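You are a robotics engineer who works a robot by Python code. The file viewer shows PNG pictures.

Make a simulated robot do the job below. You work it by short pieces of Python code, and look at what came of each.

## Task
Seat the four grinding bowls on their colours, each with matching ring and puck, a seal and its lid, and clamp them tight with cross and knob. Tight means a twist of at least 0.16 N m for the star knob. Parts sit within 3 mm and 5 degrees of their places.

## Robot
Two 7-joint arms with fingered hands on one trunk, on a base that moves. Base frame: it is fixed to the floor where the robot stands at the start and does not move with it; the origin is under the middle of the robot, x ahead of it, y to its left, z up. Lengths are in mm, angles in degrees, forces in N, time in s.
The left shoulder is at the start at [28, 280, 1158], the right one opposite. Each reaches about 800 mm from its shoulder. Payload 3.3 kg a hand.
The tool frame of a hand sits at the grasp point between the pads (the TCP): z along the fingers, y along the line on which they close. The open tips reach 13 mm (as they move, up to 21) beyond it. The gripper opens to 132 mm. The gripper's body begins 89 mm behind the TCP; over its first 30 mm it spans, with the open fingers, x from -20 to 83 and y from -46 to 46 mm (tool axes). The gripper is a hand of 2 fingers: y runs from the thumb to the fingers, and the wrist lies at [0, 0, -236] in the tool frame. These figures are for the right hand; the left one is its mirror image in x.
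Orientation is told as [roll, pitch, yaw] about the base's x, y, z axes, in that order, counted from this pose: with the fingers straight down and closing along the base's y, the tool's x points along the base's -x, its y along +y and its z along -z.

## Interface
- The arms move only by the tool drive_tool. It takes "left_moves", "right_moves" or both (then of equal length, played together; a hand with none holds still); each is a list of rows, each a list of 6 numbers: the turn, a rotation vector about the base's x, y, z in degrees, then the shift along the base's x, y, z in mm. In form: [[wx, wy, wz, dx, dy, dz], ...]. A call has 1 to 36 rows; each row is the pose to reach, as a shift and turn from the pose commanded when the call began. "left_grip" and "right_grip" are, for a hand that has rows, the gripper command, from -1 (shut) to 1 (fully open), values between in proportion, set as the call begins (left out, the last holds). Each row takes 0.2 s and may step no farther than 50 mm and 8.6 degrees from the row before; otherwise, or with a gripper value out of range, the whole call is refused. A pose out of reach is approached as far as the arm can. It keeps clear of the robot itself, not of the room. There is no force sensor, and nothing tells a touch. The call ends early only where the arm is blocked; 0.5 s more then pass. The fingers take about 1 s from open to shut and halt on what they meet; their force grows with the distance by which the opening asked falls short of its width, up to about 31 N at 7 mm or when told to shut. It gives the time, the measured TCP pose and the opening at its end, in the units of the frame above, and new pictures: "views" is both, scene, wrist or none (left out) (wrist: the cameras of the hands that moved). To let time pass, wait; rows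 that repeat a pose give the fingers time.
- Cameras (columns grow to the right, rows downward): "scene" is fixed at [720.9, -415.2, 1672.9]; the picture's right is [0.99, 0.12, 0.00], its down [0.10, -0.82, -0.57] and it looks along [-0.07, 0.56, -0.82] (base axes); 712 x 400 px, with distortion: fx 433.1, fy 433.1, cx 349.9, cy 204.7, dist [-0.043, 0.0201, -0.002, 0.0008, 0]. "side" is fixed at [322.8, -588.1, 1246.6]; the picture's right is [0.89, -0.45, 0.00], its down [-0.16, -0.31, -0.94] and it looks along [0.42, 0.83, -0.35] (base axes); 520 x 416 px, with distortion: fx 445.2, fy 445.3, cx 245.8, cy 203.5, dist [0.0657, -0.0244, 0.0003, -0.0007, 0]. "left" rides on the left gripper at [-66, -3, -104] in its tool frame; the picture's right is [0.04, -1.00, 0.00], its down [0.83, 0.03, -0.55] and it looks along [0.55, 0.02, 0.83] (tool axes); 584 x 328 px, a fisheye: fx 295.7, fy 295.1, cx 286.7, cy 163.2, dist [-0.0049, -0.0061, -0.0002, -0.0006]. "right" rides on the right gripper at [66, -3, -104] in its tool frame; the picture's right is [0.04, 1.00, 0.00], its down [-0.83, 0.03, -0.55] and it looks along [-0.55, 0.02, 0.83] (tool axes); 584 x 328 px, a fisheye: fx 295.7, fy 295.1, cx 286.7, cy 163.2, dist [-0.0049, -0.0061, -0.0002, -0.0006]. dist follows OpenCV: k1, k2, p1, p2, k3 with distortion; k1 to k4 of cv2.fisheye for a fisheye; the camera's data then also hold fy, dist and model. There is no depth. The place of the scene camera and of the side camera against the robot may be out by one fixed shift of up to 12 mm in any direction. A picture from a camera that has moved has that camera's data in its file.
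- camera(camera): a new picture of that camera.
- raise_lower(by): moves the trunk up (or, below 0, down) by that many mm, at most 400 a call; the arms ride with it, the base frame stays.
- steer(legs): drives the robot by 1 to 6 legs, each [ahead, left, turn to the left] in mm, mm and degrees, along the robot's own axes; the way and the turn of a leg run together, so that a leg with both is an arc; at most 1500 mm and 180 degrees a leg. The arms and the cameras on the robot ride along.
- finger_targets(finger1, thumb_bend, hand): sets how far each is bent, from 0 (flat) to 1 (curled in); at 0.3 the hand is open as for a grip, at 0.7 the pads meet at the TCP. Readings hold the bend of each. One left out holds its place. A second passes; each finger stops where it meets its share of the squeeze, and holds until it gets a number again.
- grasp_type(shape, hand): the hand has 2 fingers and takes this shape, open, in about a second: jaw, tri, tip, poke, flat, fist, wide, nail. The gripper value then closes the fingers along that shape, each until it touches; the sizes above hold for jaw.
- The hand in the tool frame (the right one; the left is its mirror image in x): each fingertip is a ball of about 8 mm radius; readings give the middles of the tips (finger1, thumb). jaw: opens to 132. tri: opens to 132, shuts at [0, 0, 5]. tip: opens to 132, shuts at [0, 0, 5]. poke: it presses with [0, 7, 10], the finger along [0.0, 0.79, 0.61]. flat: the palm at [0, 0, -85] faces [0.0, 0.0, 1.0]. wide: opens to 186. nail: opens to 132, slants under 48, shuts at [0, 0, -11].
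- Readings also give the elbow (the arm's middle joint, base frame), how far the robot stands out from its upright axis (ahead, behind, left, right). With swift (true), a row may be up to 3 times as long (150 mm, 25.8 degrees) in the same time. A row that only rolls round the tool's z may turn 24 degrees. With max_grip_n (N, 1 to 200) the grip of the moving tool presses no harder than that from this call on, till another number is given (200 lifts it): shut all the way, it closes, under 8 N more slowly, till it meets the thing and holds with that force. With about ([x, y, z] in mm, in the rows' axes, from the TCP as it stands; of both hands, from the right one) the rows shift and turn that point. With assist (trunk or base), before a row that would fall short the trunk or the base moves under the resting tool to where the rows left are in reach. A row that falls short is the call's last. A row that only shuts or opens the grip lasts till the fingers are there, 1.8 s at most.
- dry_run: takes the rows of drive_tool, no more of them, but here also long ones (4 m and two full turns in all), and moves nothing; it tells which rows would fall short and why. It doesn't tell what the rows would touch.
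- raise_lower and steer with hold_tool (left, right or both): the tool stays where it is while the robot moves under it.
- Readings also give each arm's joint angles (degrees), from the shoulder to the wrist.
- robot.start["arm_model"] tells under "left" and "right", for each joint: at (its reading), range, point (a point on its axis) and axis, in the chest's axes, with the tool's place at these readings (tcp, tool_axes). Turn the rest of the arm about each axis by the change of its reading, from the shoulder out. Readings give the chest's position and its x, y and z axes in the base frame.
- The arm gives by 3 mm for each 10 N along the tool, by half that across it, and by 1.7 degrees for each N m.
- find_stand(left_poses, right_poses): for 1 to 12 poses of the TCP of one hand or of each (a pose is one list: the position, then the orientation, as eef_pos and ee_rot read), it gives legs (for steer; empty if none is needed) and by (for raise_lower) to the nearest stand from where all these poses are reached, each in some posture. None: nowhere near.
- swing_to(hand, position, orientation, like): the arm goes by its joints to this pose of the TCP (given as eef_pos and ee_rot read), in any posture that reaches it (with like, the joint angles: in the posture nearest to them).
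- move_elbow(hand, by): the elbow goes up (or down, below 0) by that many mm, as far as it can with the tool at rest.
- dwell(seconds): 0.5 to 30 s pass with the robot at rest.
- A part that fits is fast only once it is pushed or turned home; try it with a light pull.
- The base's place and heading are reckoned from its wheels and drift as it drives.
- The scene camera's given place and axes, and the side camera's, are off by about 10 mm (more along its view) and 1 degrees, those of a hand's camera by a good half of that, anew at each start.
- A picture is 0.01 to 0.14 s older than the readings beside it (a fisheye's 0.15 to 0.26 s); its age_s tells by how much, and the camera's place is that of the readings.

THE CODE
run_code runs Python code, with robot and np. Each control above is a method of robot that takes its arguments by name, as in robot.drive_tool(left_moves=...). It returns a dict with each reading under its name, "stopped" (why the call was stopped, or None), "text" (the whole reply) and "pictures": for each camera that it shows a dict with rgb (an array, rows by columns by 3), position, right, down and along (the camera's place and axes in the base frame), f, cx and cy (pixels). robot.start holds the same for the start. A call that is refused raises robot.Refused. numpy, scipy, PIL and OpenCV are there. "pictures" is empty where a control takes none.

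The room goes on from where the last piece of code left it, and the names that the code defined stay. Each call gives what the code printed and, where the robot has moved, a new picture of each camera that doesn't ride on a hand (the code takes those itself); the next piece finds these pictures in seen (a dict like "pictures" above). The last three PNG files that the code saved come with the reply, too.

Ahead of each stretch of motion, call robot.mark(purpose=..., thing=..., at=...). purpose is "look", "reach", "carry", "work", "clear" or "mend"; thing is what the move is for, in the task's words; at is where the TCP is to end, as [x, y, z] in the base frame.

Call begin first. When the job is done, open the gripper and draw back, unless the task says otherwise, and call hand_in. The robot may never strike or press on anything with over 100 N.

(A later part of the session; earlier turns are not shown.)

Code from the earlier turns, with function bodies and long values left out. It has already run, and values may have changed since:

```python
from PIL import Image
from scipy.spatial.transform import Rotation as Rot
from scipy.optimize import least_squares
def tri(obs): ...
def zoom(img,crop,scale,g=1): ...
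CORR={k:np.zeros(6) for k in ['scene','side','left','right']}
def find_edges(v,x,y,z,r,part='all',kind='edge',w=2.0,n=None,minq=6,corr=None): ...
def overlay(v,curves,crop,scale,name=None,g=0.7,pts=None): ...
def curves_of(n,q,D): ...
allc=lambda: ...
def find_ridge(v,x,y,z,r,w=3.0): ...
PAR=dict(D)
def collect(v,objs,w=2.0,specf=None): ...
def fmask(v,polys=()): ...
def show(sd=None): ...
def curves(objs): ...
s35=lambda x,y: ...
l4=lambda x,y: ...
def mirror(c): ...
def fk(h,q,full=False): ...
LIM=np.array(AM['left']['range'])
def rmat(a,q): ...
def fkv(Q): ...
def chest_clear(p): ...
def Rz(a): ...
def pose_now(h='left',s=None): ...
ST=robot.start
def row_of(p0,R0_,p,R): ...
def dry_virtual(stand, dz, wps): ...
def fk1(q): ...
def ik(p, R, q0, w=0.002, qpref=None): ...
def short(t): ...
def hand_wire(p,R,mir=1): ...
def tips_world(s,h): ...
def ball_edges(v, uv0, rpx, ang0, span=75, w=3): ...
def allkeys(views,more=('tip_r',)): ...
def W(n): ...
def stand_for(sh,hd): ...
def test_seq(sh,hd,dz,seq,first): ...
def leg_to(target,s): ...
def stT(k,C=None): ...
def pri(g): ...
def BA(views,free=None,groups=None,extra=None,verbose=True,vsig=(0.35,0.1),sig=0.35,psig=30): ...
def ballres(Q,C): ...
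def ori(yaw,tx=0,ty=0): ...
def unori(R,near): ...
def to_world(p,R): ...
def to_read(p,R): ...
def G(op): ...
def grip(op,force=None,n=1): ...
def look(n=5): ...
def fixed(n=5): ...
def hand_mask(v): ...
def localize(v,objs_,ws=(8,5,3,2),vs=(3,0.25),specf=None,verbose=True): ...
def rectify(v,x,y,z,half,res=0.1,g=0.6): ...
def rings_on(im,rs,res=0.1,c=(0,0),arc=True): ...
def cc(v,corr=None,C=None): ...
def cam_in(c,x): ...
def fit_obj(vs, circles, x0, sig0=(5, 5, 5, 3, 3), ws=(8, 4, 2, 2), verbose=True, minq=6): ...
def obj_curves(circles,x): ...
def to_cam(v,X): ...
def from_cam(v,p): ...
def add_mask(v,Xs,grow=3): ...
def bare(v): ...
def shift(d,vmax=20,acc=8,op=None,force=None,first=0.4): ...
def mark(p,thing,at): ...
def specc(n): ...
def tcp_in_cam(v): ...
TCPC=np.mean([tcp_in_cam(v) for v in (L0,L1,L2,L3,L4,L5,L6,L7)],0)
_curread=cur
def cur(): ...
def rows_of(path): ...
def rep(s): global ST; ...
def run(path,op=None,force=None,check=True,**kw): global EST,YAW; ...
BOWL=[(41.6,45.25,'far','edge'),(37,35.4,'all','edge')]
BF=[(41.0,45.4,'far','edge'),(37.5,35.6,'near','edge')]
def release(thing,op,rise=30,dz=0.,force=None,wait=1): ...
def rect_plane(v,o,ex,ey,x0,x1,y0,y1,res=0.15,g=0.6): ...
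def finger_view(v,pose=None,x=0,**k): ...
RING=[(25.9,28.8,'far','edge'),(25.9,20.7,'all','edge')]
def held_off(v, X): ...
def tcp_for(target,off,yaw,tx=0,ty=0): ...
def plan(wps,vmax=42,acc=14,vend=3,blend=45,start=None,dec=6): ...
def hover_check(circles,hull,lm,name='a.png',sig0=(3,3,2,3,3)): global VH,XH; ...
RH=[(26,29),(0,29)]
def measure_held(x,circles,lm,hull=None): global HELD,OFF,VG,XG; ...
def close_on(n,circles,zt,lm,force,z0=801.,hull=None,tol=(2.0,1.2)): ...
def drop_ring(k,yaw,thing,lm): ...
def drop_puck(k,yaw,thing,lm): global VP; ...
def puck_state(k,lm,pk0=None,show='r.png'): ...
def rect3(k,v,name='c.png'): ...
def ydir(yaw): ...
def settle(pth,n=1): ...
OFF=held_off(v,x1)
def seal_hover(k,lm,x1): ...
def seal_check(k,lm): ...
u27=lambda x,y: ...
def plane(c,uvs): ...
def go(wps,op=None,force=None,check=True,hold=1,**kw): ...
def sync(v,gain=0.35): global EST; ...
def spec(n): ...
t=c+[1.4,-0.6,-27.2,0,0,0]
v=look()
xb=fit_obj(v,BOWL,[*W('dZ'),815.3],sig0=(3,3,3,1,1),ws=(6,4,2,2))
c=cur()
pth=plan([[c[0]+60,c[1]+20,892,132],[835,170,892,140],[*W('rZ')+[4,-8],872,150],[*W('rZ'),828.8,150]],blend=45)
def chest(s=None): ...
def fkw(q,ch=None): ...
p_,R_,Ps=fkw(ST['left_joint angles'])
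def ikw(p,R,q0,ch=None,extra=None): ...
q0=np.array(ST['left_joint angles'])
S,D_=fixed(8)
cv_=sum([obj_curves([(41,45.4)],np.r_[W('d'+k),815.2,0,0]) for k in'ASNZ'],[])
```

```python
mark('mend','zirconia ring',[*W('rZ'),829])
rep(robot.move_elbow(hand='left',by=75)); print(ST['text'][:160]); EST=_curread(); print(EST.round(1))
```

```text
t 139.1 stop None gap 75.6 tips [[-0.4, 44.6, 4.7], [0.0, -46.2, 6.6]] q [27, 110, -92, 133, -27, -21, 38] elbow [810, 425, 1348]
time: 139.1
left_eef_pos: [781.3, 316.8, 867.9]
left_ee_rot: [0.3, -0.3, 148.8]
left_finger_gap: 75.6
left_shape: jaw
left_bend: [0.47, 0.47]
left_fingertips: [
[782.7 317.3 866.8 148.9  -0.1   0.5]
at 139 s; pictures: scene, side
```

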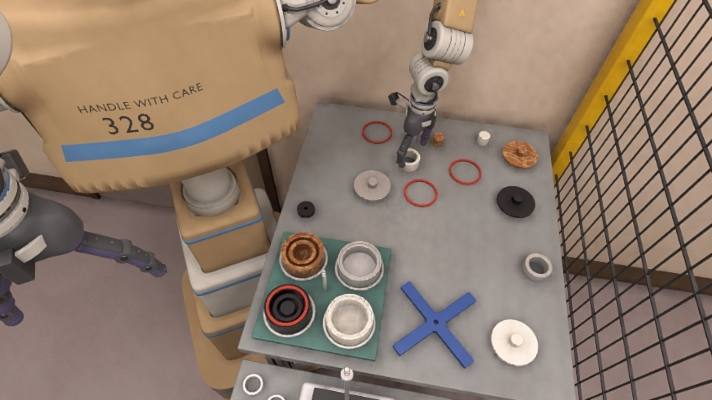

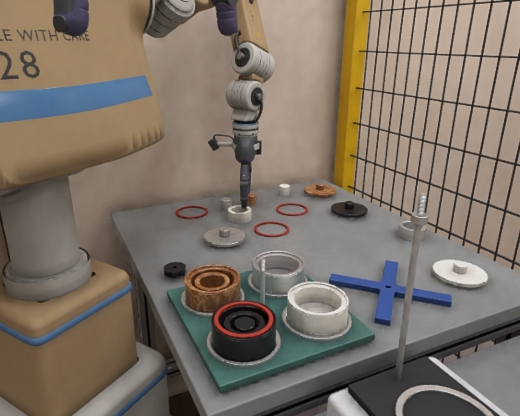

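```python
mark('reach','zirconia ring',[*W('rZ'),829])
go([[*W('rZ'),852,150],[*W('rZ'),828.8,150]],vmax=20,blend=12)
assert ST['left_elbow'][1]<465
close_on('rZ',RING,828.8,['s2','s3','pA','lN','pZ'],12,hull=RH)
```

```text
t 140.5 stop None gap 75.6 tips [[-0.4, 44.6, 4.7], [0.0, -46.2, 6.6]] q [25, 104, -101, 128, -15, -24, 33] elbow [821, 418, 1322]
  rows 6 cmd [776.9 335.8 828.8 150.    0.    0. ] read-cmd [-0.3 -1.   0.9 -0.4 -0.  -0.3]
loc e [ 0.05  0.3  -2.14  0.06  0.01 -0.08] world shift [-0.76  0.55  1.95]
cam-est [-0.1 -1.   4.3] read-est [-0.3 -1.   0.9]
obj [776.75 335.7  801.07  -0.06  -0.06] sd [0.25 0.18 0.32 0.28 0.28] n [31, 53] med 0.22
grasp err [-0.   0.9 -2.6] tool [-0.5 -0.8  2.6]
t 141.6 stop None gap 75.6 tips [[-0.4, 44.6, 4.7], [0.0, -46.2, 6.6]] q [25, 103, -101, 127, -14, -25, 33] elbow [822, 418, 1319]
  rows 1 cmd [776.8 336.2 827.1 150.    0.    0. ] read-cmd [ 0.4 -1.9  0.3 -0.4  0.1 -0.3]
t 143.2 stop None gap 52.1 tips [[-0.5, 33.7, 4.7], [-0.1, -35.0, 4.7]] q [25, 103, -101, 127, -14, -25, 33] elbow [821, 417, 1319]
loc e [ 0.38 -0.62 -1.27  0.01 -0.07  0.01] world shift [-0.82  0.98  0.71]
cam-est [-0.3 -1.6  0.8] read-est [ 0.3 -1.8 -0. ]
obj [776.22 334.71 801.01  -0.12  -0.11] sd [0.26 0.19 0.33 0.28 0.28] n [24, 55] med 0.28
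OFF [-0.34  0.09 26.87]
at 143 s; pictures: scene, side, g.png
```

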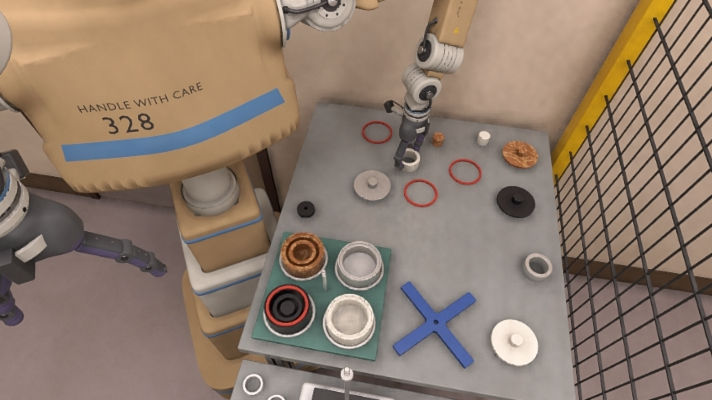

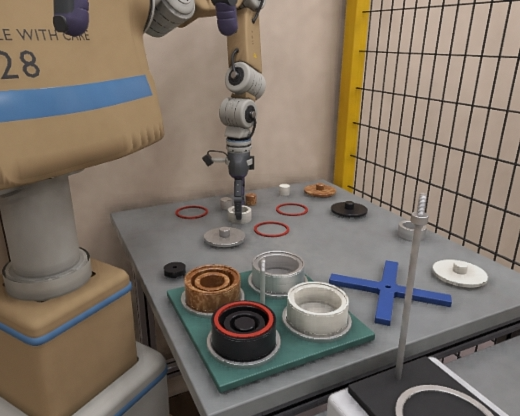

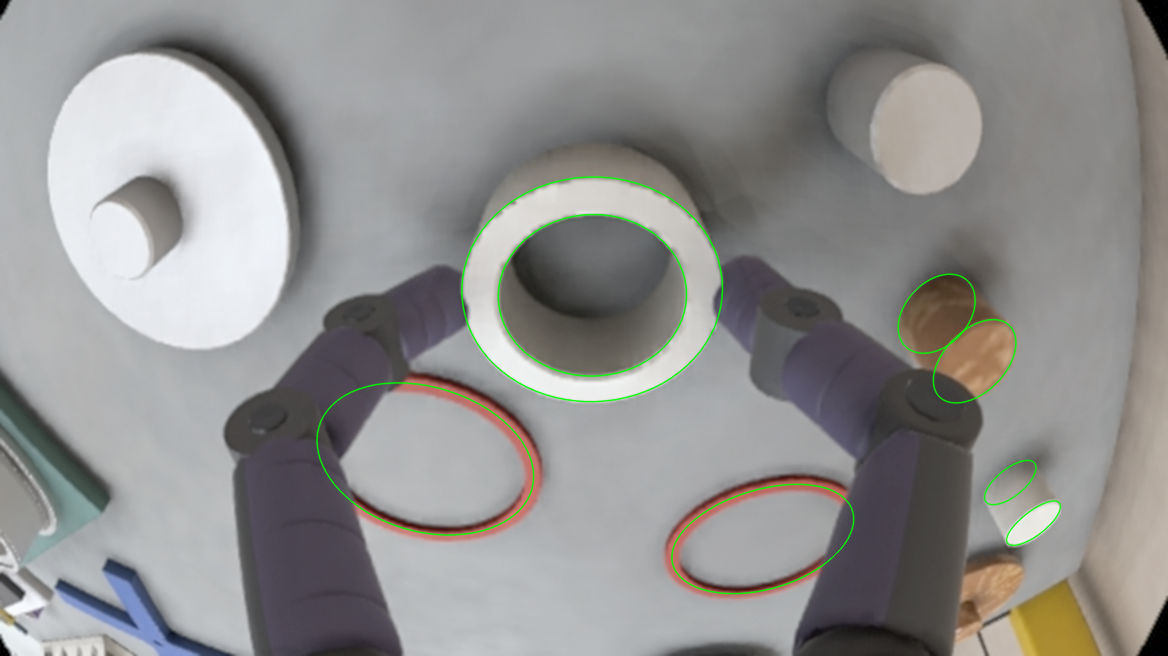

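```python
def sim(path,q=None,sub=3,start=None):
    q=np.array(ST['left_joint angles'] if q is None else q,float); cp,ca=chest(); out=[]
    p0,R0_,_,_=fk1(q); s=EST if start is None else np.array(start,float); pr0,Rr0=to_read(s[:3],ori(*s[3:])); prev=s
    for w in path:
        for u in np.arange(1,sub+1)/sub:
            x=prev+(np.array(w)-prev)*u; pr,Rr=to_read(x[:3],ori(*x[3:])); pt=p0+ca.T@(pr-pr0); Rt=ca.T@Rr@Rr0.T@ca@R0_
            for it in range(3):
                p,R,Ps,As=fk1(q); J=np.vstack([np.cross(As,p-Ps).T,As.T*200]); e=np.r_[pt-p,Rot.from_matrix(Rt@R.T).as_rotvec()*200]
                free=np.ones(7,bool)
                for k in range(3):
                    dq=np.zeros(7); Jf=J[:,free]; dq[free]=Jf.T@np.linalg.solve(Jf@Jf.T+4*np.eye(6),e); qn=q+np.degrees(dq); bad=free&((qn<LIM[:,0])|(qn>LIM[:,1]))
                    if not bad.any(): break
                    free&=~bad
                q=np.clip(qn,LIM[:,0],LIM[:,1])
        prev=np.array(w); p,R,Ps,As=fk1(q); out.append(np.r_[q,cp+ca@Ps[3],cp+ca@Ps[4],np.linalg.norm(pt-p)])
    return np.array(out)
o=sim(pth[:14],q=[87,19,-110,90,-69,-3,82],start=[685.1,-114.7,880.5,132,0,0]); print('old path',o[-1].round())
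o=sim([[776.9,335.8,852,150,0,0],[776.9,335.8,828.8,150,0,0]],q=[27,110,-92,133,-27,-21,38],start=[782.7,317.3,866.8,148.9,0,0]); print('descent',o[-1].round())
def preview(pth):
    o=sim(pth); print('elbow y max',o[:,8].max().round(),'end q',o[-1,:7].round().astype(int).tolist(),'elbow',o[-1,7:10].round(),'err',o[:,-1].max().round(1),'|',short(robot.dry_run(left_moves=rows_of(pth))['text'])); return o
PAR['BZx'],PAR['BZy']=686.5,-113.2
c=cur(); h=tcp_for([*W('BZ'),865],OFF,120)
pth=settle(plan([[c[0]+3,c[1]-3,872,150],[825,200,885,142],[h[0]+45,h[1]+25,898,124],h],blend=55)); o=preview(pth); print(o[:,[0,1,2,3,4,5,6,8]].round())
```

```text
old path [  87.  119. -125.  133.  -60.  -23.   35.  752.  492. 1275.  806.  329. 1171.    0.]
descent [  26.  104. -101.  127.  -16.  -23.   33.  820.  420. 1323.  801.  351. 1136.    0.]
elbow y max 425.0 end q [79, 21, -92, 87, -83, -11, 65] elbow [ 787.   53. 1228.] err 0.0 | ok
[[  25.  105. -100.  129.  -16.  -24.   33.  420.]
 [  26.  109.  -96.  132.  -21.  -23.   35.  425.]
 [  28.  108.  -86.  134.  -34.  -22.   43.  421.]
 [  30.  102.  -75.  133.  -48.  -20.   50.  410.]
 [  33.   95.  -66.  131.  -61.  -18.   55.  391.]
 [  38.   85.  -61.  128.  -74.  -18.   60.  363.]
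 [  53.   76.  -72.  127.  -81.  -18.   65.  322.]
 [  65.   68.  -82.  124.  -82.  -17.   70.  275.]
 [  71.   59.  -87.  120.  -83.  -16.   72.  229.]
 [  75.   51.  -89.  114.  -84.  -14.   73.  186.]
 [  77.   43.  -90.  107.  -84.  -13.   71.  148.]
 [  78.   36.  -91.  100.  -84.  -11.   69.  117.]
 [  79.   31.  -91.   94.  -84.  -11.   66.   93.]
 [  79.   26.  -91.   90.  -84.  -10.   65.   75.]
 [  79.   23.  -92.   89.  -84.  -11.   65.   63.]
 [  79.   22.  -92.   88.  -83.  -11.   65.   56.]
 [  79.   21.  -92.   87.  -83.  -11.   65.   53.]
 [  79.   21.  -92.   87.  -83.  -11.   65.   53.]]
at 143 s; pictures: scene, side
```

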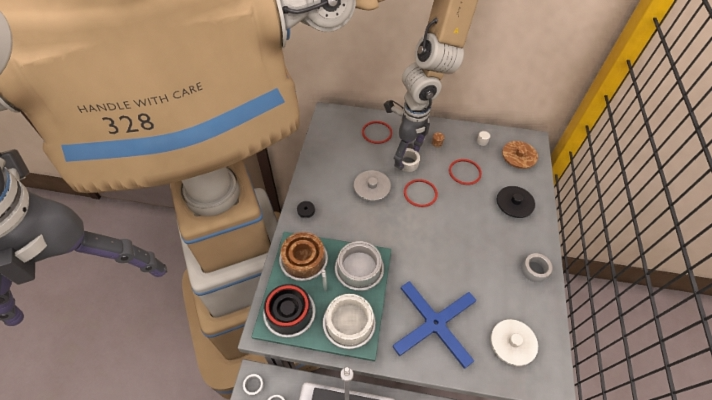

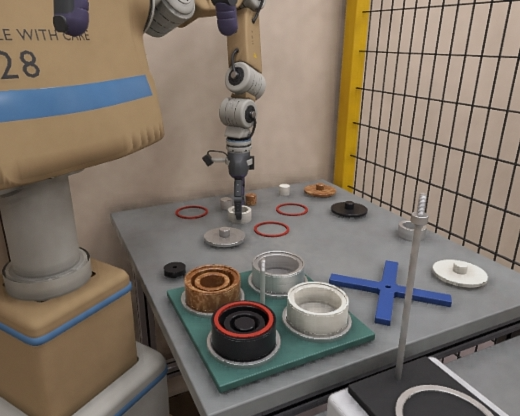

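```python
_run2=run
def run(path,op=None,force=None,check=True,**kw):
    o=sim(path)
    if o[:,8].max()>472: raise RuntimeError('elbow near wall %.0f'%o[:,8].max())
    return _run2(path,op,force,check,**kw)
def sync(v,gain=0.35):
    global EST; new=from_cam(v,TCPC); rd=_curread()[:3]; print('cam-est',(new-EST[:3]).round(1),'read-est',(rd-EST[:3]).round(1))
    EST[:2]+=gain*np.clip(new[:2]-EST[:2],-3,3); EST[2]+=0.25*np.clip(rd[2]-EST[2],-1.5,1.5); return np.r_[new[:2],rd[2]]
mark('carry','zirconia ring',[*W('BZ'),866])
run(pth)
xr=hover_check(RING,RH,['dZ','BZ','SN','BS'])
```

```text
t 147.2 stop None gap 51.0 tips [[-0.5, 33.7, 4.7], [-0.2, -34.1, 4.7]] q [88, 20, -107, 91, -72, -4, 71] elbow [786, 48, 1266]
  rows 18 cmd [ 686.7 -113.4  891.9  120.     0.     0. ] read-cmd [-0.1 -0.7 -1.  -0.2 -0.2 -0.1]
loc e [-0.72 -0.12  0.03 -0.02  0.13 -0.03] world shift [-0.68 -0.26 -0.09]
cam-est [-1.  -0.6 -1.6] read-est [-0.1 -0.7 -1. ]
pred [ 685.47 -113.83  863.43    0.      0.  ]
obj [ 684.76 -114.    863.43   -1.47    0.6 ] sd [0.53 0.85 0.94 0.98 0.97] n [23, 42] med 0.25
at 147 s; pictures: scene, side, a.png
```

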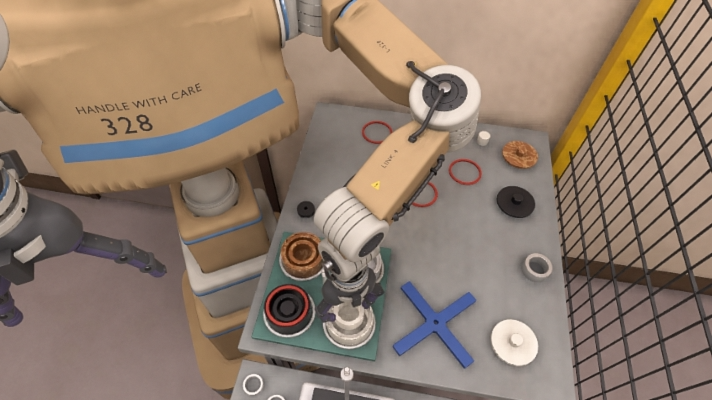

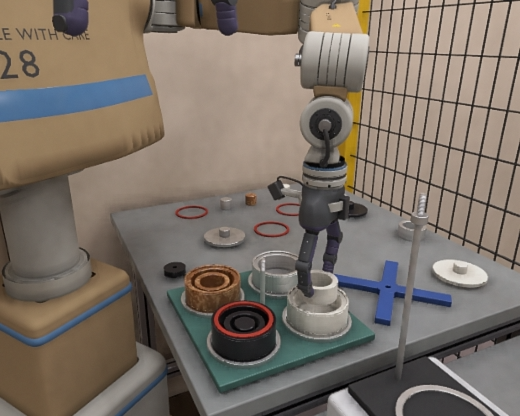

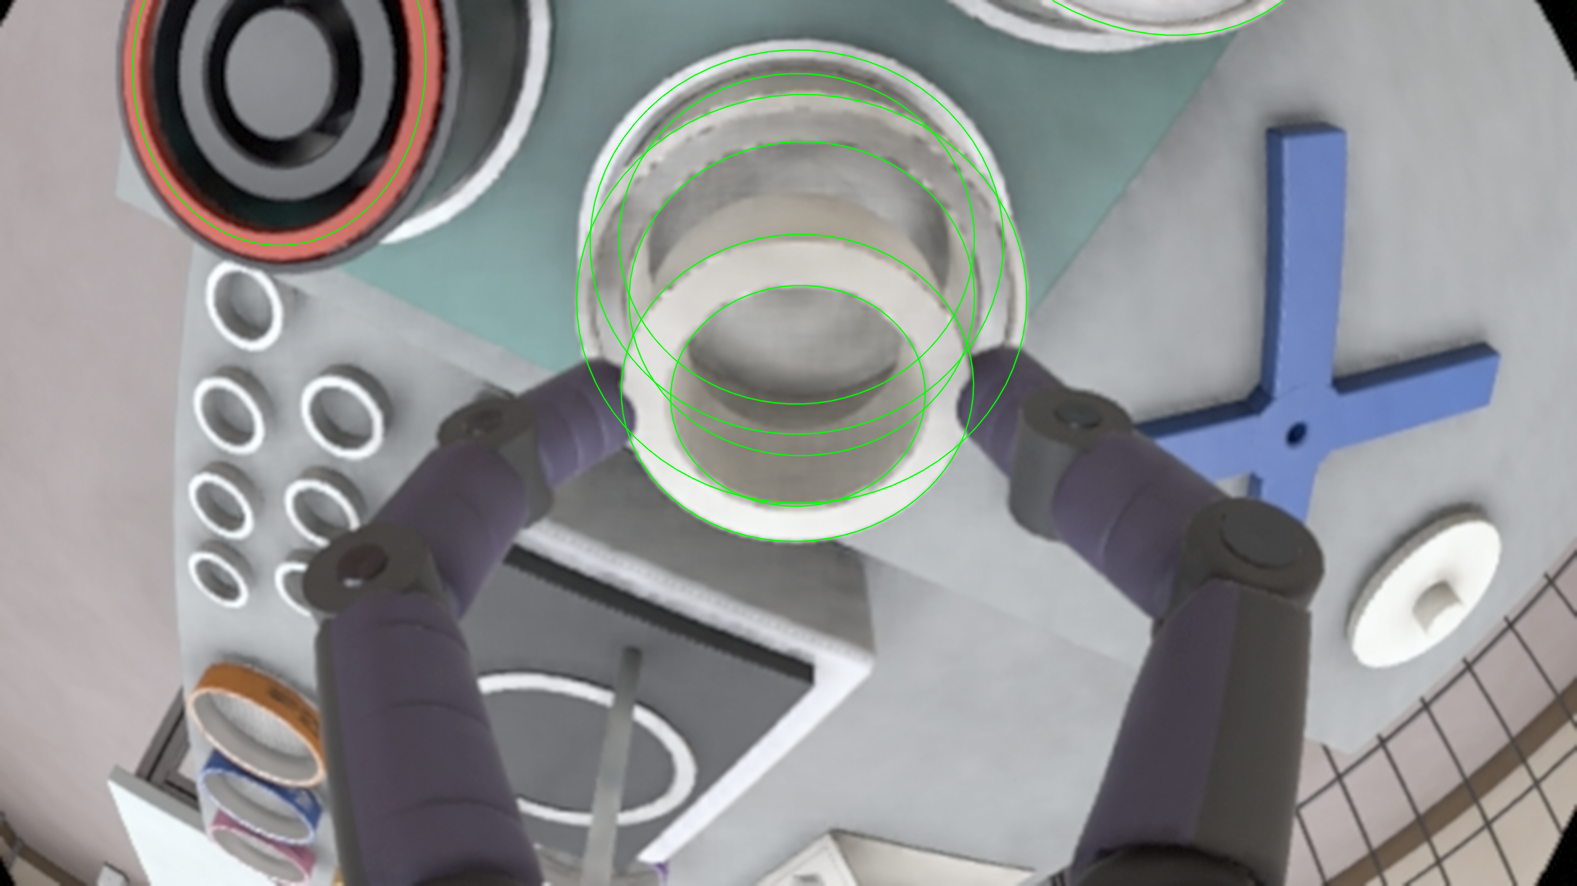

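```python
EST[:2]+=[-0.3,-0.1]
drop_ring('Z',120,'zirconia ring',['dZ','BZ','SN','BS'])
def tilt_out(p,deg,sh=(584,254)):
    # fingers lean away from the shoulder; returns yaw (camera on the near side), tx, ty
    d=np.array(p[:2])-sh; az=np.degrees(np.arctan2(d[1],d[0])); return az+180,deg*np.sin(np.radians(az)),-deg*np.cos(np.radians(az))
for deg in(0,6,9,12):
    y,tx,ty=tilt_out(W('rS'),deg); c=cur()
    pth=settle(plan([[c[0],c[1],890,120],[900,0,890,145,tx/2,ty/2],[*W('rS')+[-6,2],872,y,tx,ty],[*W('rS'),828.8,y,tx,ty]],blend=45)); print(deg,round(y),ori(y,tx,ty)[:,2].round(2)); preview(pth)
```

```text
t 148.2 stop None gap 51.1 tips [[-0.5, 33.7, 4.7], [-0.2, -34.1, 4.7]] q [85, 19, -108, 88, -70, -5, 68] elbow [787, 43, 1246]
  rows 5 cmd [ 686.7 -113.4  865.5  120.     0.     0. ] read-cmd [ 0.2 -1.   0.8 -0.1 -0.  -0.5]
t 149.7 stop None gap 56.6 tips [[0.0, 36.1, 4.9], [0.2, -37.4, 4.3]] q [85, 19, -108, 88, -70, -5, 68] elbow [787, 46, 1249]
  rows 1 cmd [ 686.7 -113.4  865.5  120.     0.     0. ] read-cmd [ 0.7 -1.4  0.8 -0.2 -0.1 -0.3]
loc e [ 0.99  0.36 -1.13 -0.05  0.16  0.03] world shift [0.72 0.75 1.14]
cam-est [ 1.2 -0.4  1. ] read-est [ 0.7 -1.4  0.8]
obj [ 687.54 -114.14  824.45   -0.58   -0.11] sd [0.35 0.49 0.56 0.71 0.7 ] n [31, 51] med 0.28
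obj [ 686.38 -113.3   815.63   -0.07   -0.01] sd [0.25 0.28 0.32 0.27 0.28] n [18, 48] med 0.31
RING-BOWL [ 1.2 -0.8  8.8 -0.5 -0.1]
0 159 [ 0.  0. -1.]
elbow y max 190.0 end q [73, 37, -145, 17, -36, 49, 54] elbow [ 835.  139. 1192.] err 6.4 | row 13, 14, 15, 16, 17 j3  9.0/1.0
6 159 [ 0.1  -0.04 -0.99]
elbow y max 206.0 end q [73, 39, -132, 18, -45, 37, 43] elbow [ 837.  140. 1196.] err 0.0 | ok
9 159 [ 0.15 -0.06 -0.99]
elbow y max 215.0 end q [75, 46, -119, 32, -49, 20, 38] elbow [ 853.  168. 1216.] err 0.0 | ok
12 159 [ 0.19 -0.07 -0.98]
elbow y max 225.0 end q [76, 52, -116, 44, -47, 11, 41] elbow [ 862.  192. 1226.] err 0.0 | ok
at 150 s; pictures: scene, side, r.png
```

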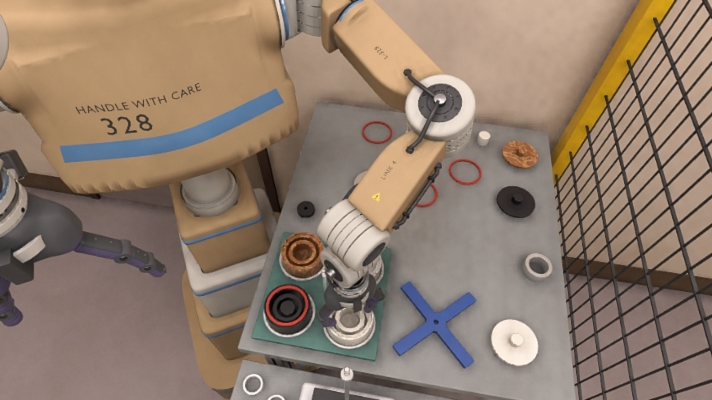

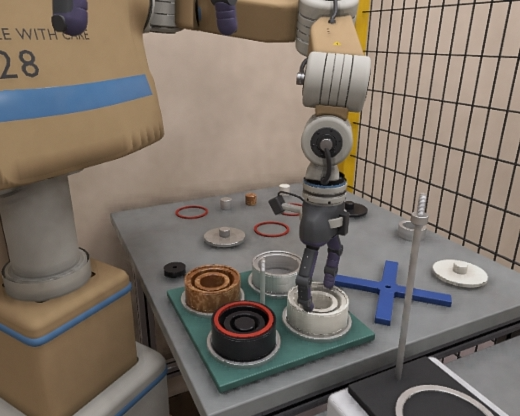

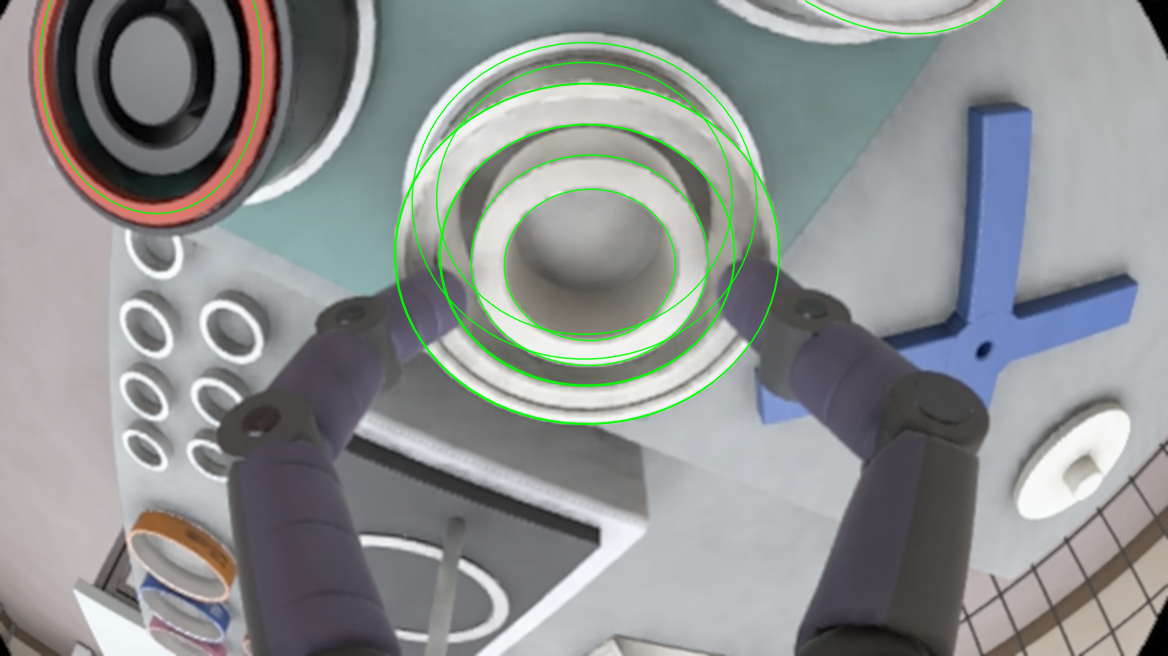

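```python
def lean(yaw,deg): a=np.radians(yaw-180); return [yaw,deg*np.sin(a),-deg*np.cos(a)]
def close_on(n,circles,zt,lm,force,z0=801.,hull=None,tol=(1.8,1.3)):
    v=look(); x=np.r_[W(n),z0,0,0]; add_mask(v,obj_curves(hull or circles,x)); localize(v,lm,ws=(8,5,3,2)); tr=sync(v)
    x=fit_obj(bare(v),circles,x,sig0=(5,5,.5,.3,.3),ws=(5,3,2)); R=ori(*EST[3:]); err=np.r_[x[:2]-5*R[:2,2],zt]-tr; et=R.T@np.r_[err[:2],0]; print('grasp err',err.round(1),'tool',et.round(1))
    if np.linalg.norm(err)>5: overlay(v,curves(lm)+obj_curves(circles,x),(0,0,584,328),2.7,'a.png'); raise RuntimeError('check')
    if abs(et[0])>tol[0] or abs(et[1])>3 or abs(err[2])>tol[1]:
        c=cur(); c[:3]+=0.8*err; run(np.array([c]),check=False)
    grip(0,force=force); measure_held(x,circles,lm,hull)
PAR['RZx'],PAR['RZy']=687.5,-113.9
L=lean(159,9); g=W('rS')-5*ori(*L)[:2,2]; mark('reach','steel ring',[*g,829])
c=cur(); go([[c[0],c[1],890,120],[900,0,890,*lean(145,5)],[*g+[-6,2],872,*L],[*g,828.6,*L]],blend=45,op=74)
close_on('rS',RING,828.6,['lZ','lN'],14,hull=RH)
L2_=lean(130,9); mark('carry','steel ring',[*W('BS'),866])
c=cur(); h=tcp_for([*W('BS'),865],OFF,*L2_)
go([[c[0]-4,c[1],880,*L],[h[0]+70,h[1]+5,897,*lean(135,9)],h],blend=55)
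xr=hover_check(RING,RH,['dS','BS','BZ','RZ','SN'])
```

```text
t 153.5 stop None gap 75.2 tips [[-0.1, 44.6, 5.7], [-0.5, -46.8, 4.3]] q [76, 46, -120, 32, -48, 21, 39] elbow [852, 169, 1216]
  rows 17 cmd [1074.9   66.6  828.6  159.    -3.2   -8.4] read-cmd [ 2.8 -1.5 -1.7 -0.1 -0.1 -0. ]
loc e [-0.91 -0.88 -0.56 -0.02  0.01 -0.04] world shift [-1.3  -0.42 -0.19]
cam-est [ 2.1 -1.  -0.7] read-est [ 2.8 -1.5 -1.7]
obj [1074.46   67.35  800.94   -0.06    0.  ] sd [0.36 0.19 0.35 0.28 0.27] n [31, 61] med 0.39
grasp err [-3.3  2.   1.7] tool [-3.7 -0.7 -0.6]
t 154.7 stop None gap 75.2 tips [[-0.1, 44.6, 5.7], [-0.5, -46.8, 4.3]] q [77, 49, -118, 38, -49, 17, 39] elbow [857, 180, 1219]
  rows 1 cmd [1073.    67.9  829.6  159.    -3.2   -8.4] read-cmd [-0.  -0.4  0.  -0.1 -0.1 -0. ]
t 156.3 stop None gap 51.2 tips [[-0.1, 32.7, 4.6], [-0.4, -34.4, 3.5]] q [77, 49, -118, 38, -49, 17, 39] elbow [857, 180, 1219]
loc e [-1.6  -0.63 -1.24 -0.04  0.03 -0.01] world shift [-1.84 -0.94  0.48]
cam-est [-0.7 -1.1  1.5] read-est [-0.  -0.5 -0.1]
obj [1075.17   66.07  801.19   -0.11   -0.05] sd [0.36 0.19 0.36 0.27 0.27] n [23, 57] med 0.28
OFF [-1.76 -0.33 29.99]
t 160.7 stop None gap 0.1 tips [[-0.2, 4.8, 5.0], [0.4, -7.8, 4.5]] q [91, 34, -118, 134, -72, -27, 107] elbow [833, 104, 1277]
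  rows 16 cmd [689.1  12.  894.9 130.   -6.9  -5.8] read-cmd [ 2.   1.4 -0.7  0.1 -0.3 -0.3]
loc e [ 1.73 -0.14 -1.29  0.08  0.31  0.  ] world shift [0.77 1.83 0.86]
cam-est [1.  1.1 1.3] read-est [ 2.   1.4 -0.7]
pred [692.24  10.84 866.34   0.     0.  ]
obj [693.25  11.35 866.03  -0.74   0.54] sd [1.55 1.5  1.78 2.44 2.49] n [10] med 0.36
at 161 s; pictures: scene, side, g.png, a.png
```

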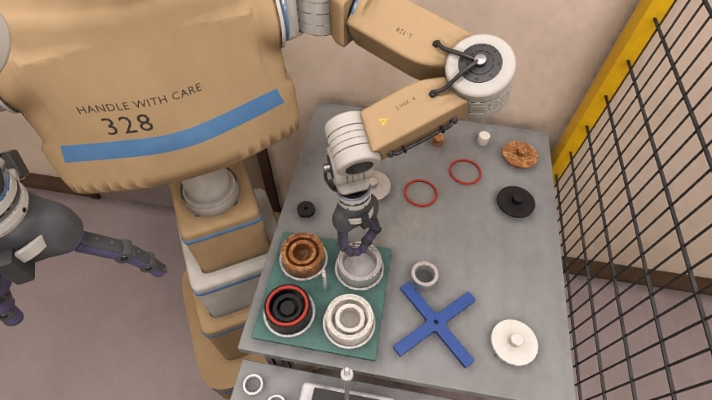

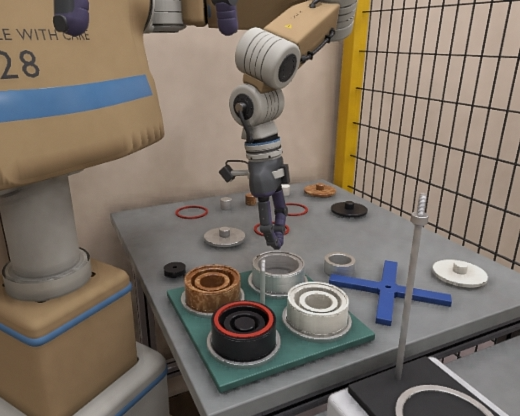

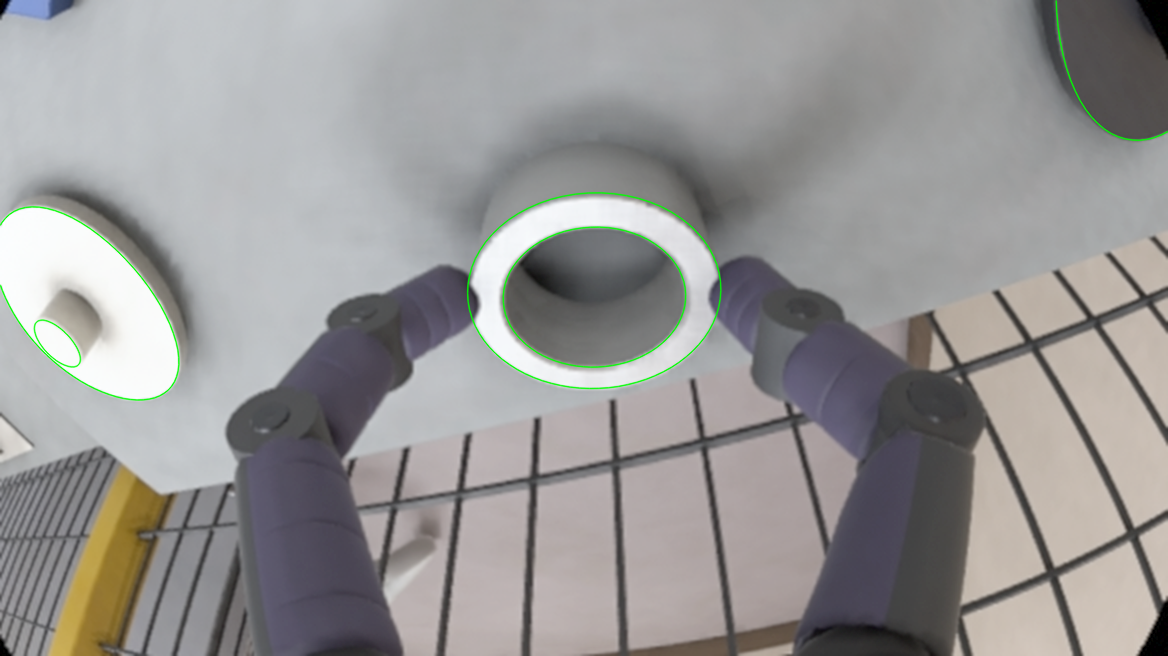

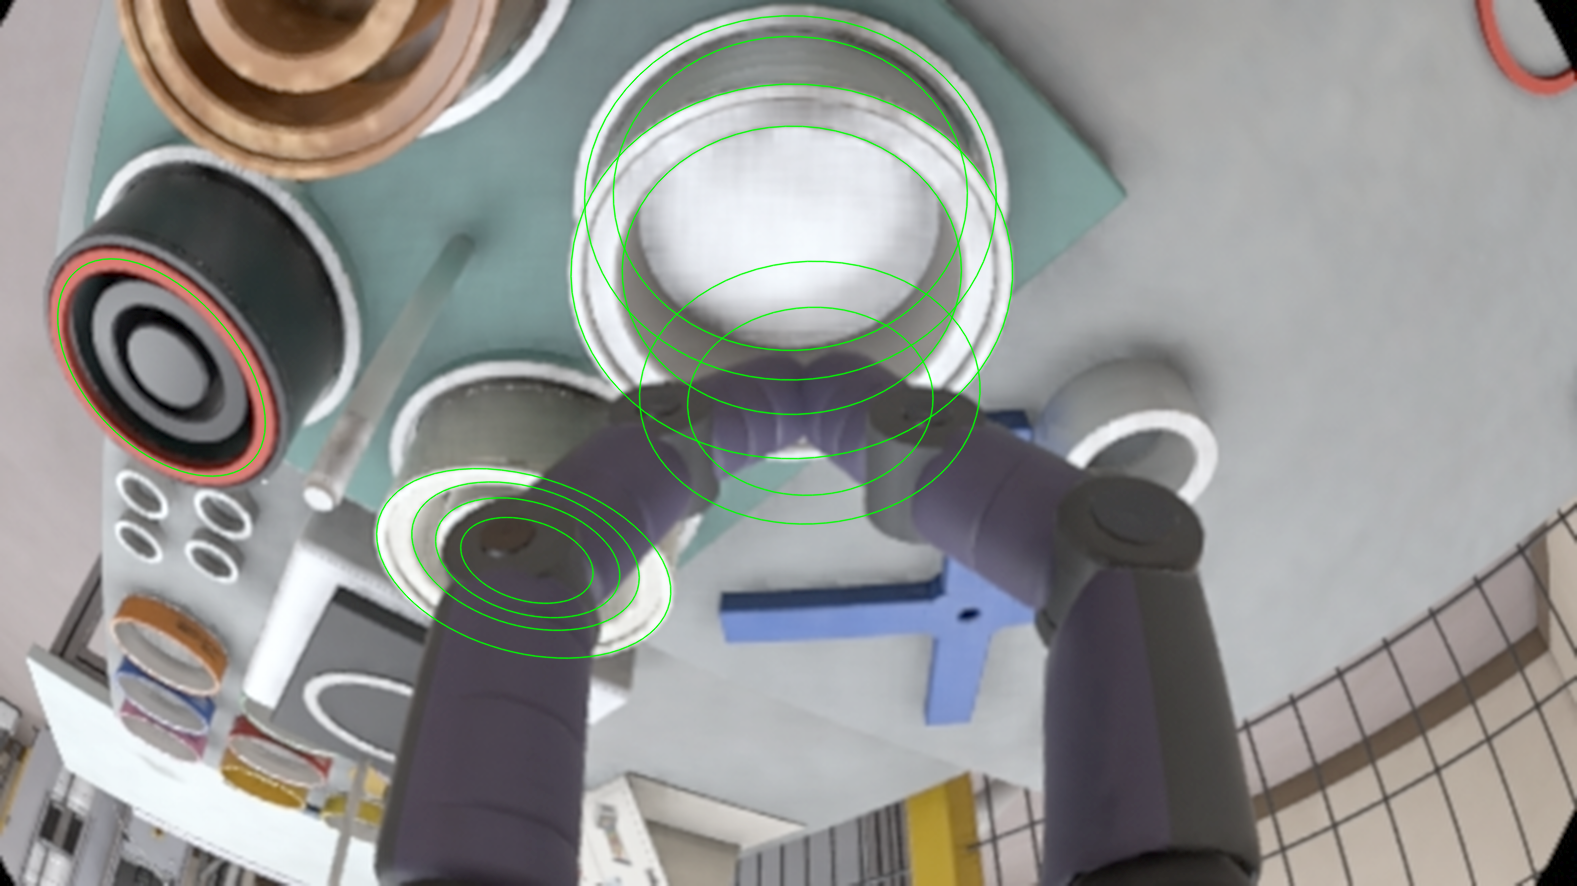

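```python
S,D_=fixed(8)
X,e=tri([(cc(S),np.array([425,274.])),(cc(D_),np.array([339,264.]))]); print(X,e)
x=fit_obj([S,D_],RING,[X[0],X[1],801],sig0=(10,10,.5,.5,.5),ws=(10,6,4,2,2))
Image.fromarray(np.hstack([overlay(S,obj_curves(RING,x),(385,240,505,360),6.5),overlay(D_,obj_curves(RING,x),(300,215,420,335),6.5)])).save('a.png')
Image.fromarray(zoom(S['rgb'],(200,60,620,400),3.5,0.7)).save('b.png')
```

```text
[834.64709638  17.49430466 812.61336086] [array([0.1, 0.1]), array([-0.1, -0.1])]
obj [831.31  12.72 800.88  -0.02   0.01] sd [0.64 0.7  0.46 0.49 0.49] n [13, 19, 8, 17] med 0.14
at 161 s; pictures: a.png, b.png
```

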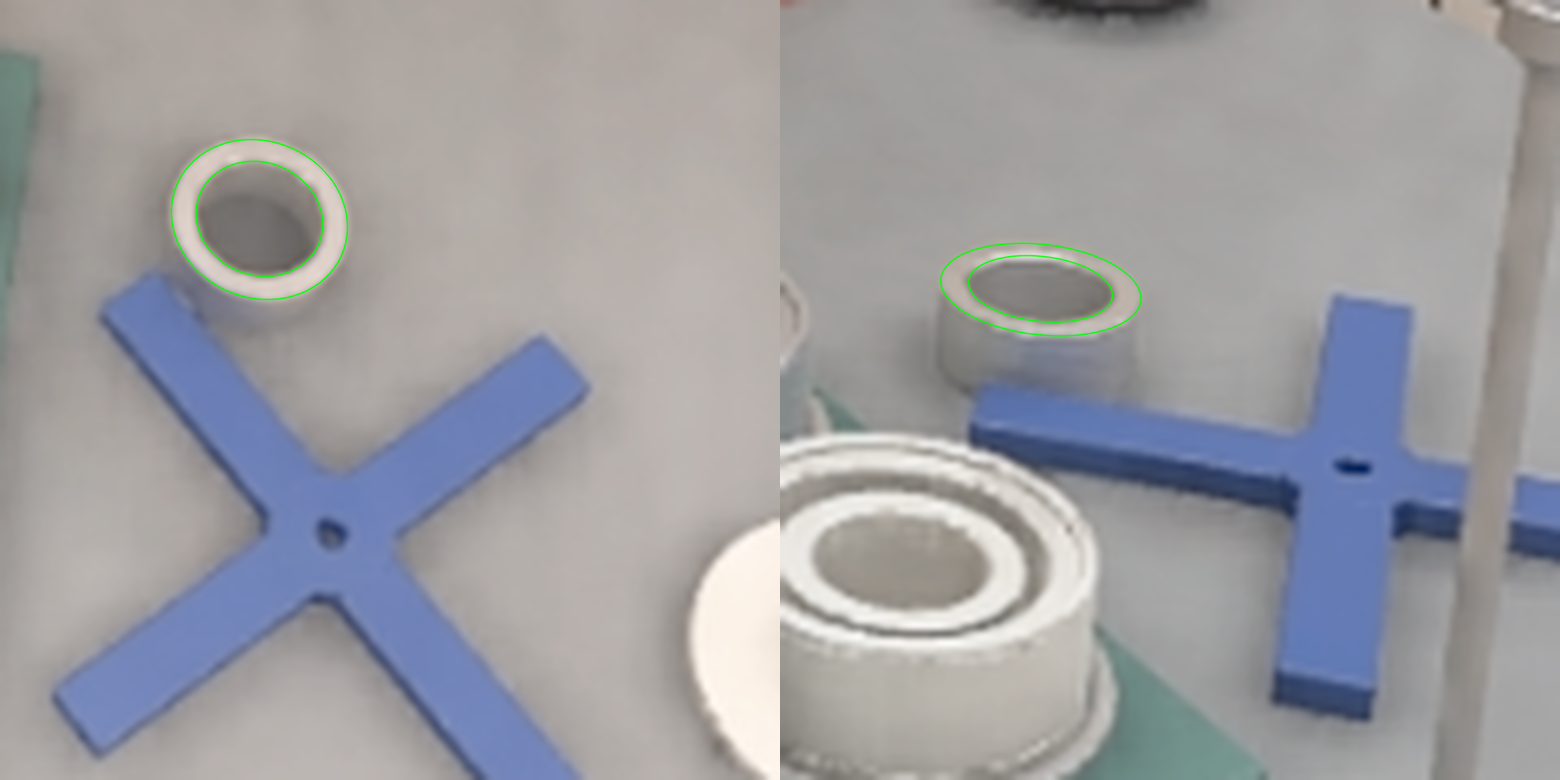

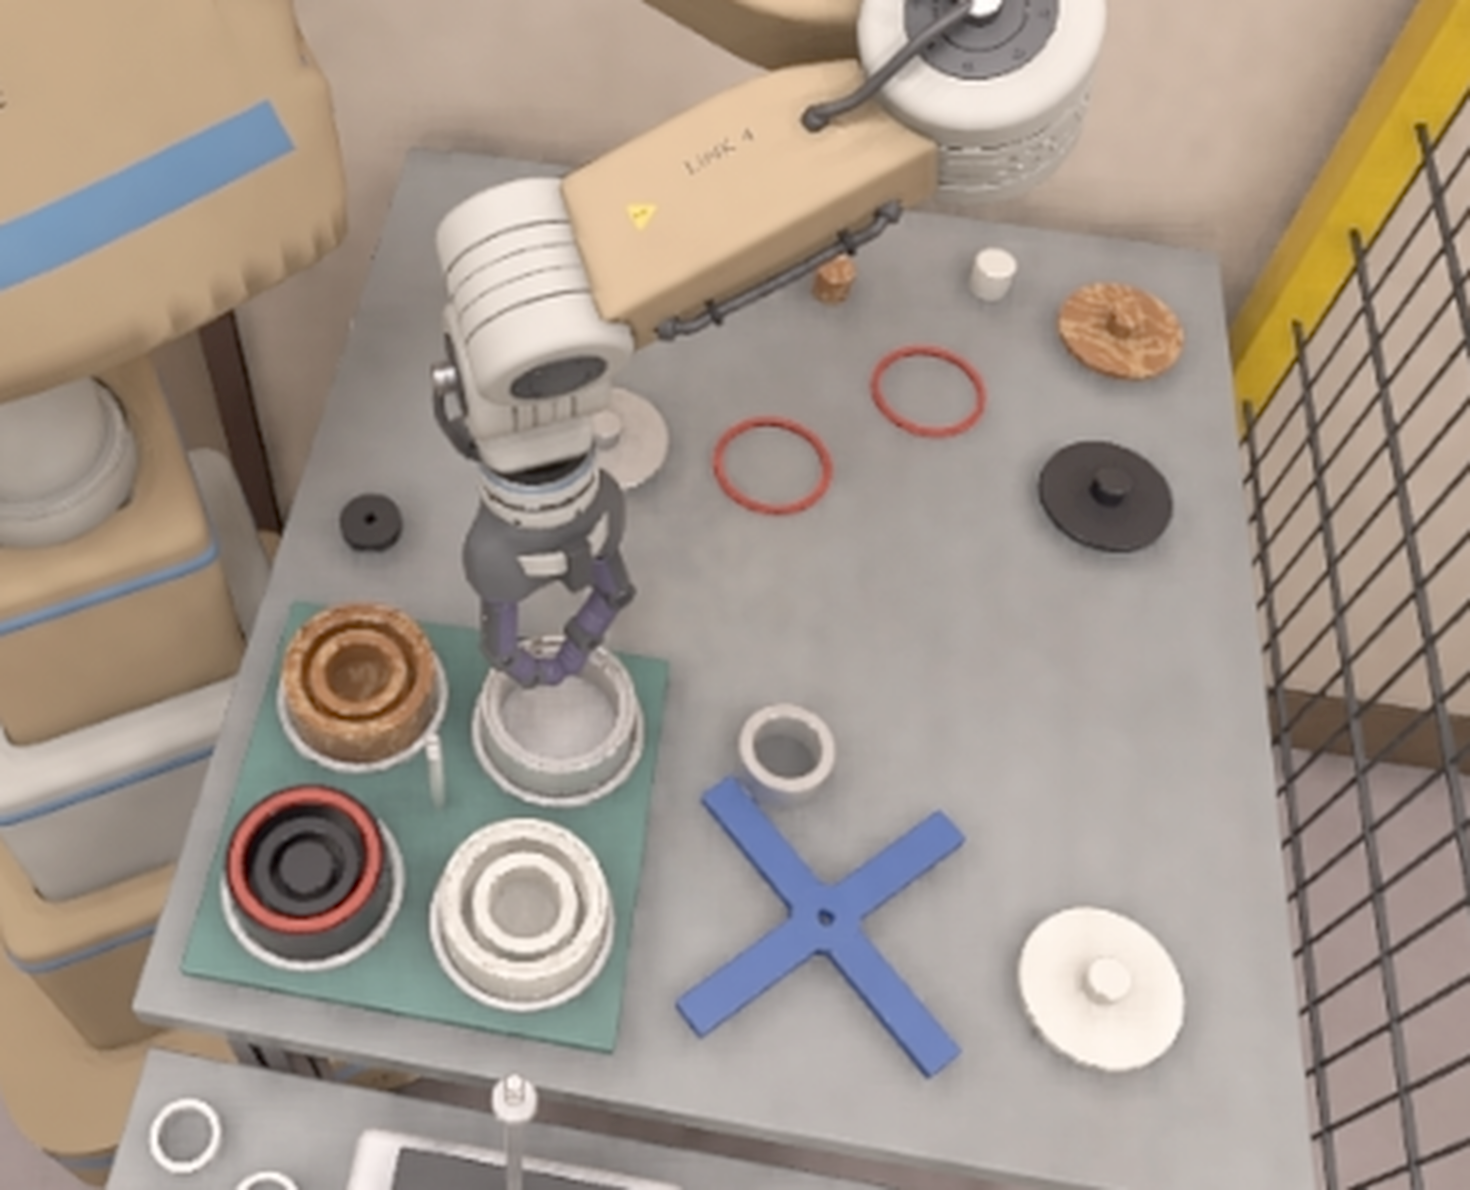

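```python
PAR['rSx'],PAR['rSy']=x[:2]
print(_curread().round(1),EST.round(1))
t=np.r_[W('rS'),827.5,62,0,0]
pth=settle(plan([np.r_[t[:2]+[-8,0],893,66,0,0],t],vmax=36,blend=35))
o=preview(pth)
mark('mend','steel ring',t)
run(pth,op=74,force=15)
v=look(); xx=np.r_[W('rS'),801,0,0]; add_mask(v,obj_curves(RH,xx)); lm=['BZ','BS','dZ','dS','RZ','lZ']; localize(v,lm,ws=(8,5,3,2)); tr=sync(v)
xx=fit_obj(bare(v),RING,xx,sig0=(5,5,.5,.3,.3),ws=(5,3,2)); print(tr, xx[:2]-tr[:2])
overlay(v,curves(lm)+obj_curves(RING,xx),(0,0,584,328),2.7,'a.png');
```

```text
[691.1  13.4 894.2 130.1  -7.2  -6.1] [689.4  12.4 894.7 130.   -6.9  -5.8]
elbow y max 187.0 end q [88, 48, -125, 96, -53, -5, -12] elbow [ 862.  173. 1258.] err 0.0 | ok
t 163.8 stop None gap 73.9 tips [[-0.7, 45.6, 5.2], [-0.2, -46.0, 4.5]] q [86, 48, -122, 95, -55, -6, -13] elbow [863, 175, 1257]
  rows 15 cmd [831.3  12.7 827.5  62.    0.    0. ] read-cmd [-2.2  0.2  1.1 -0.3  0.   0.4]
loc e [ 0.86  1.87 -2.63  0.07 -0.12  0.12] world shift [ 0.71 -0.53  3.22]
cam-est [-0.3 -0.8  4.4] read-est [-2.2  0.2  1.1]
obj [832.09  13.01 801.18  -0.07   0.04] sd [0.23 0.27 0.37 0.28 0.28] n [31, 45] med 0.41
[830.98169426  11.96667007 828.55880831] [1.10913197 1.04185845]
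at 164 s; pictures: scene, side, a.png
```

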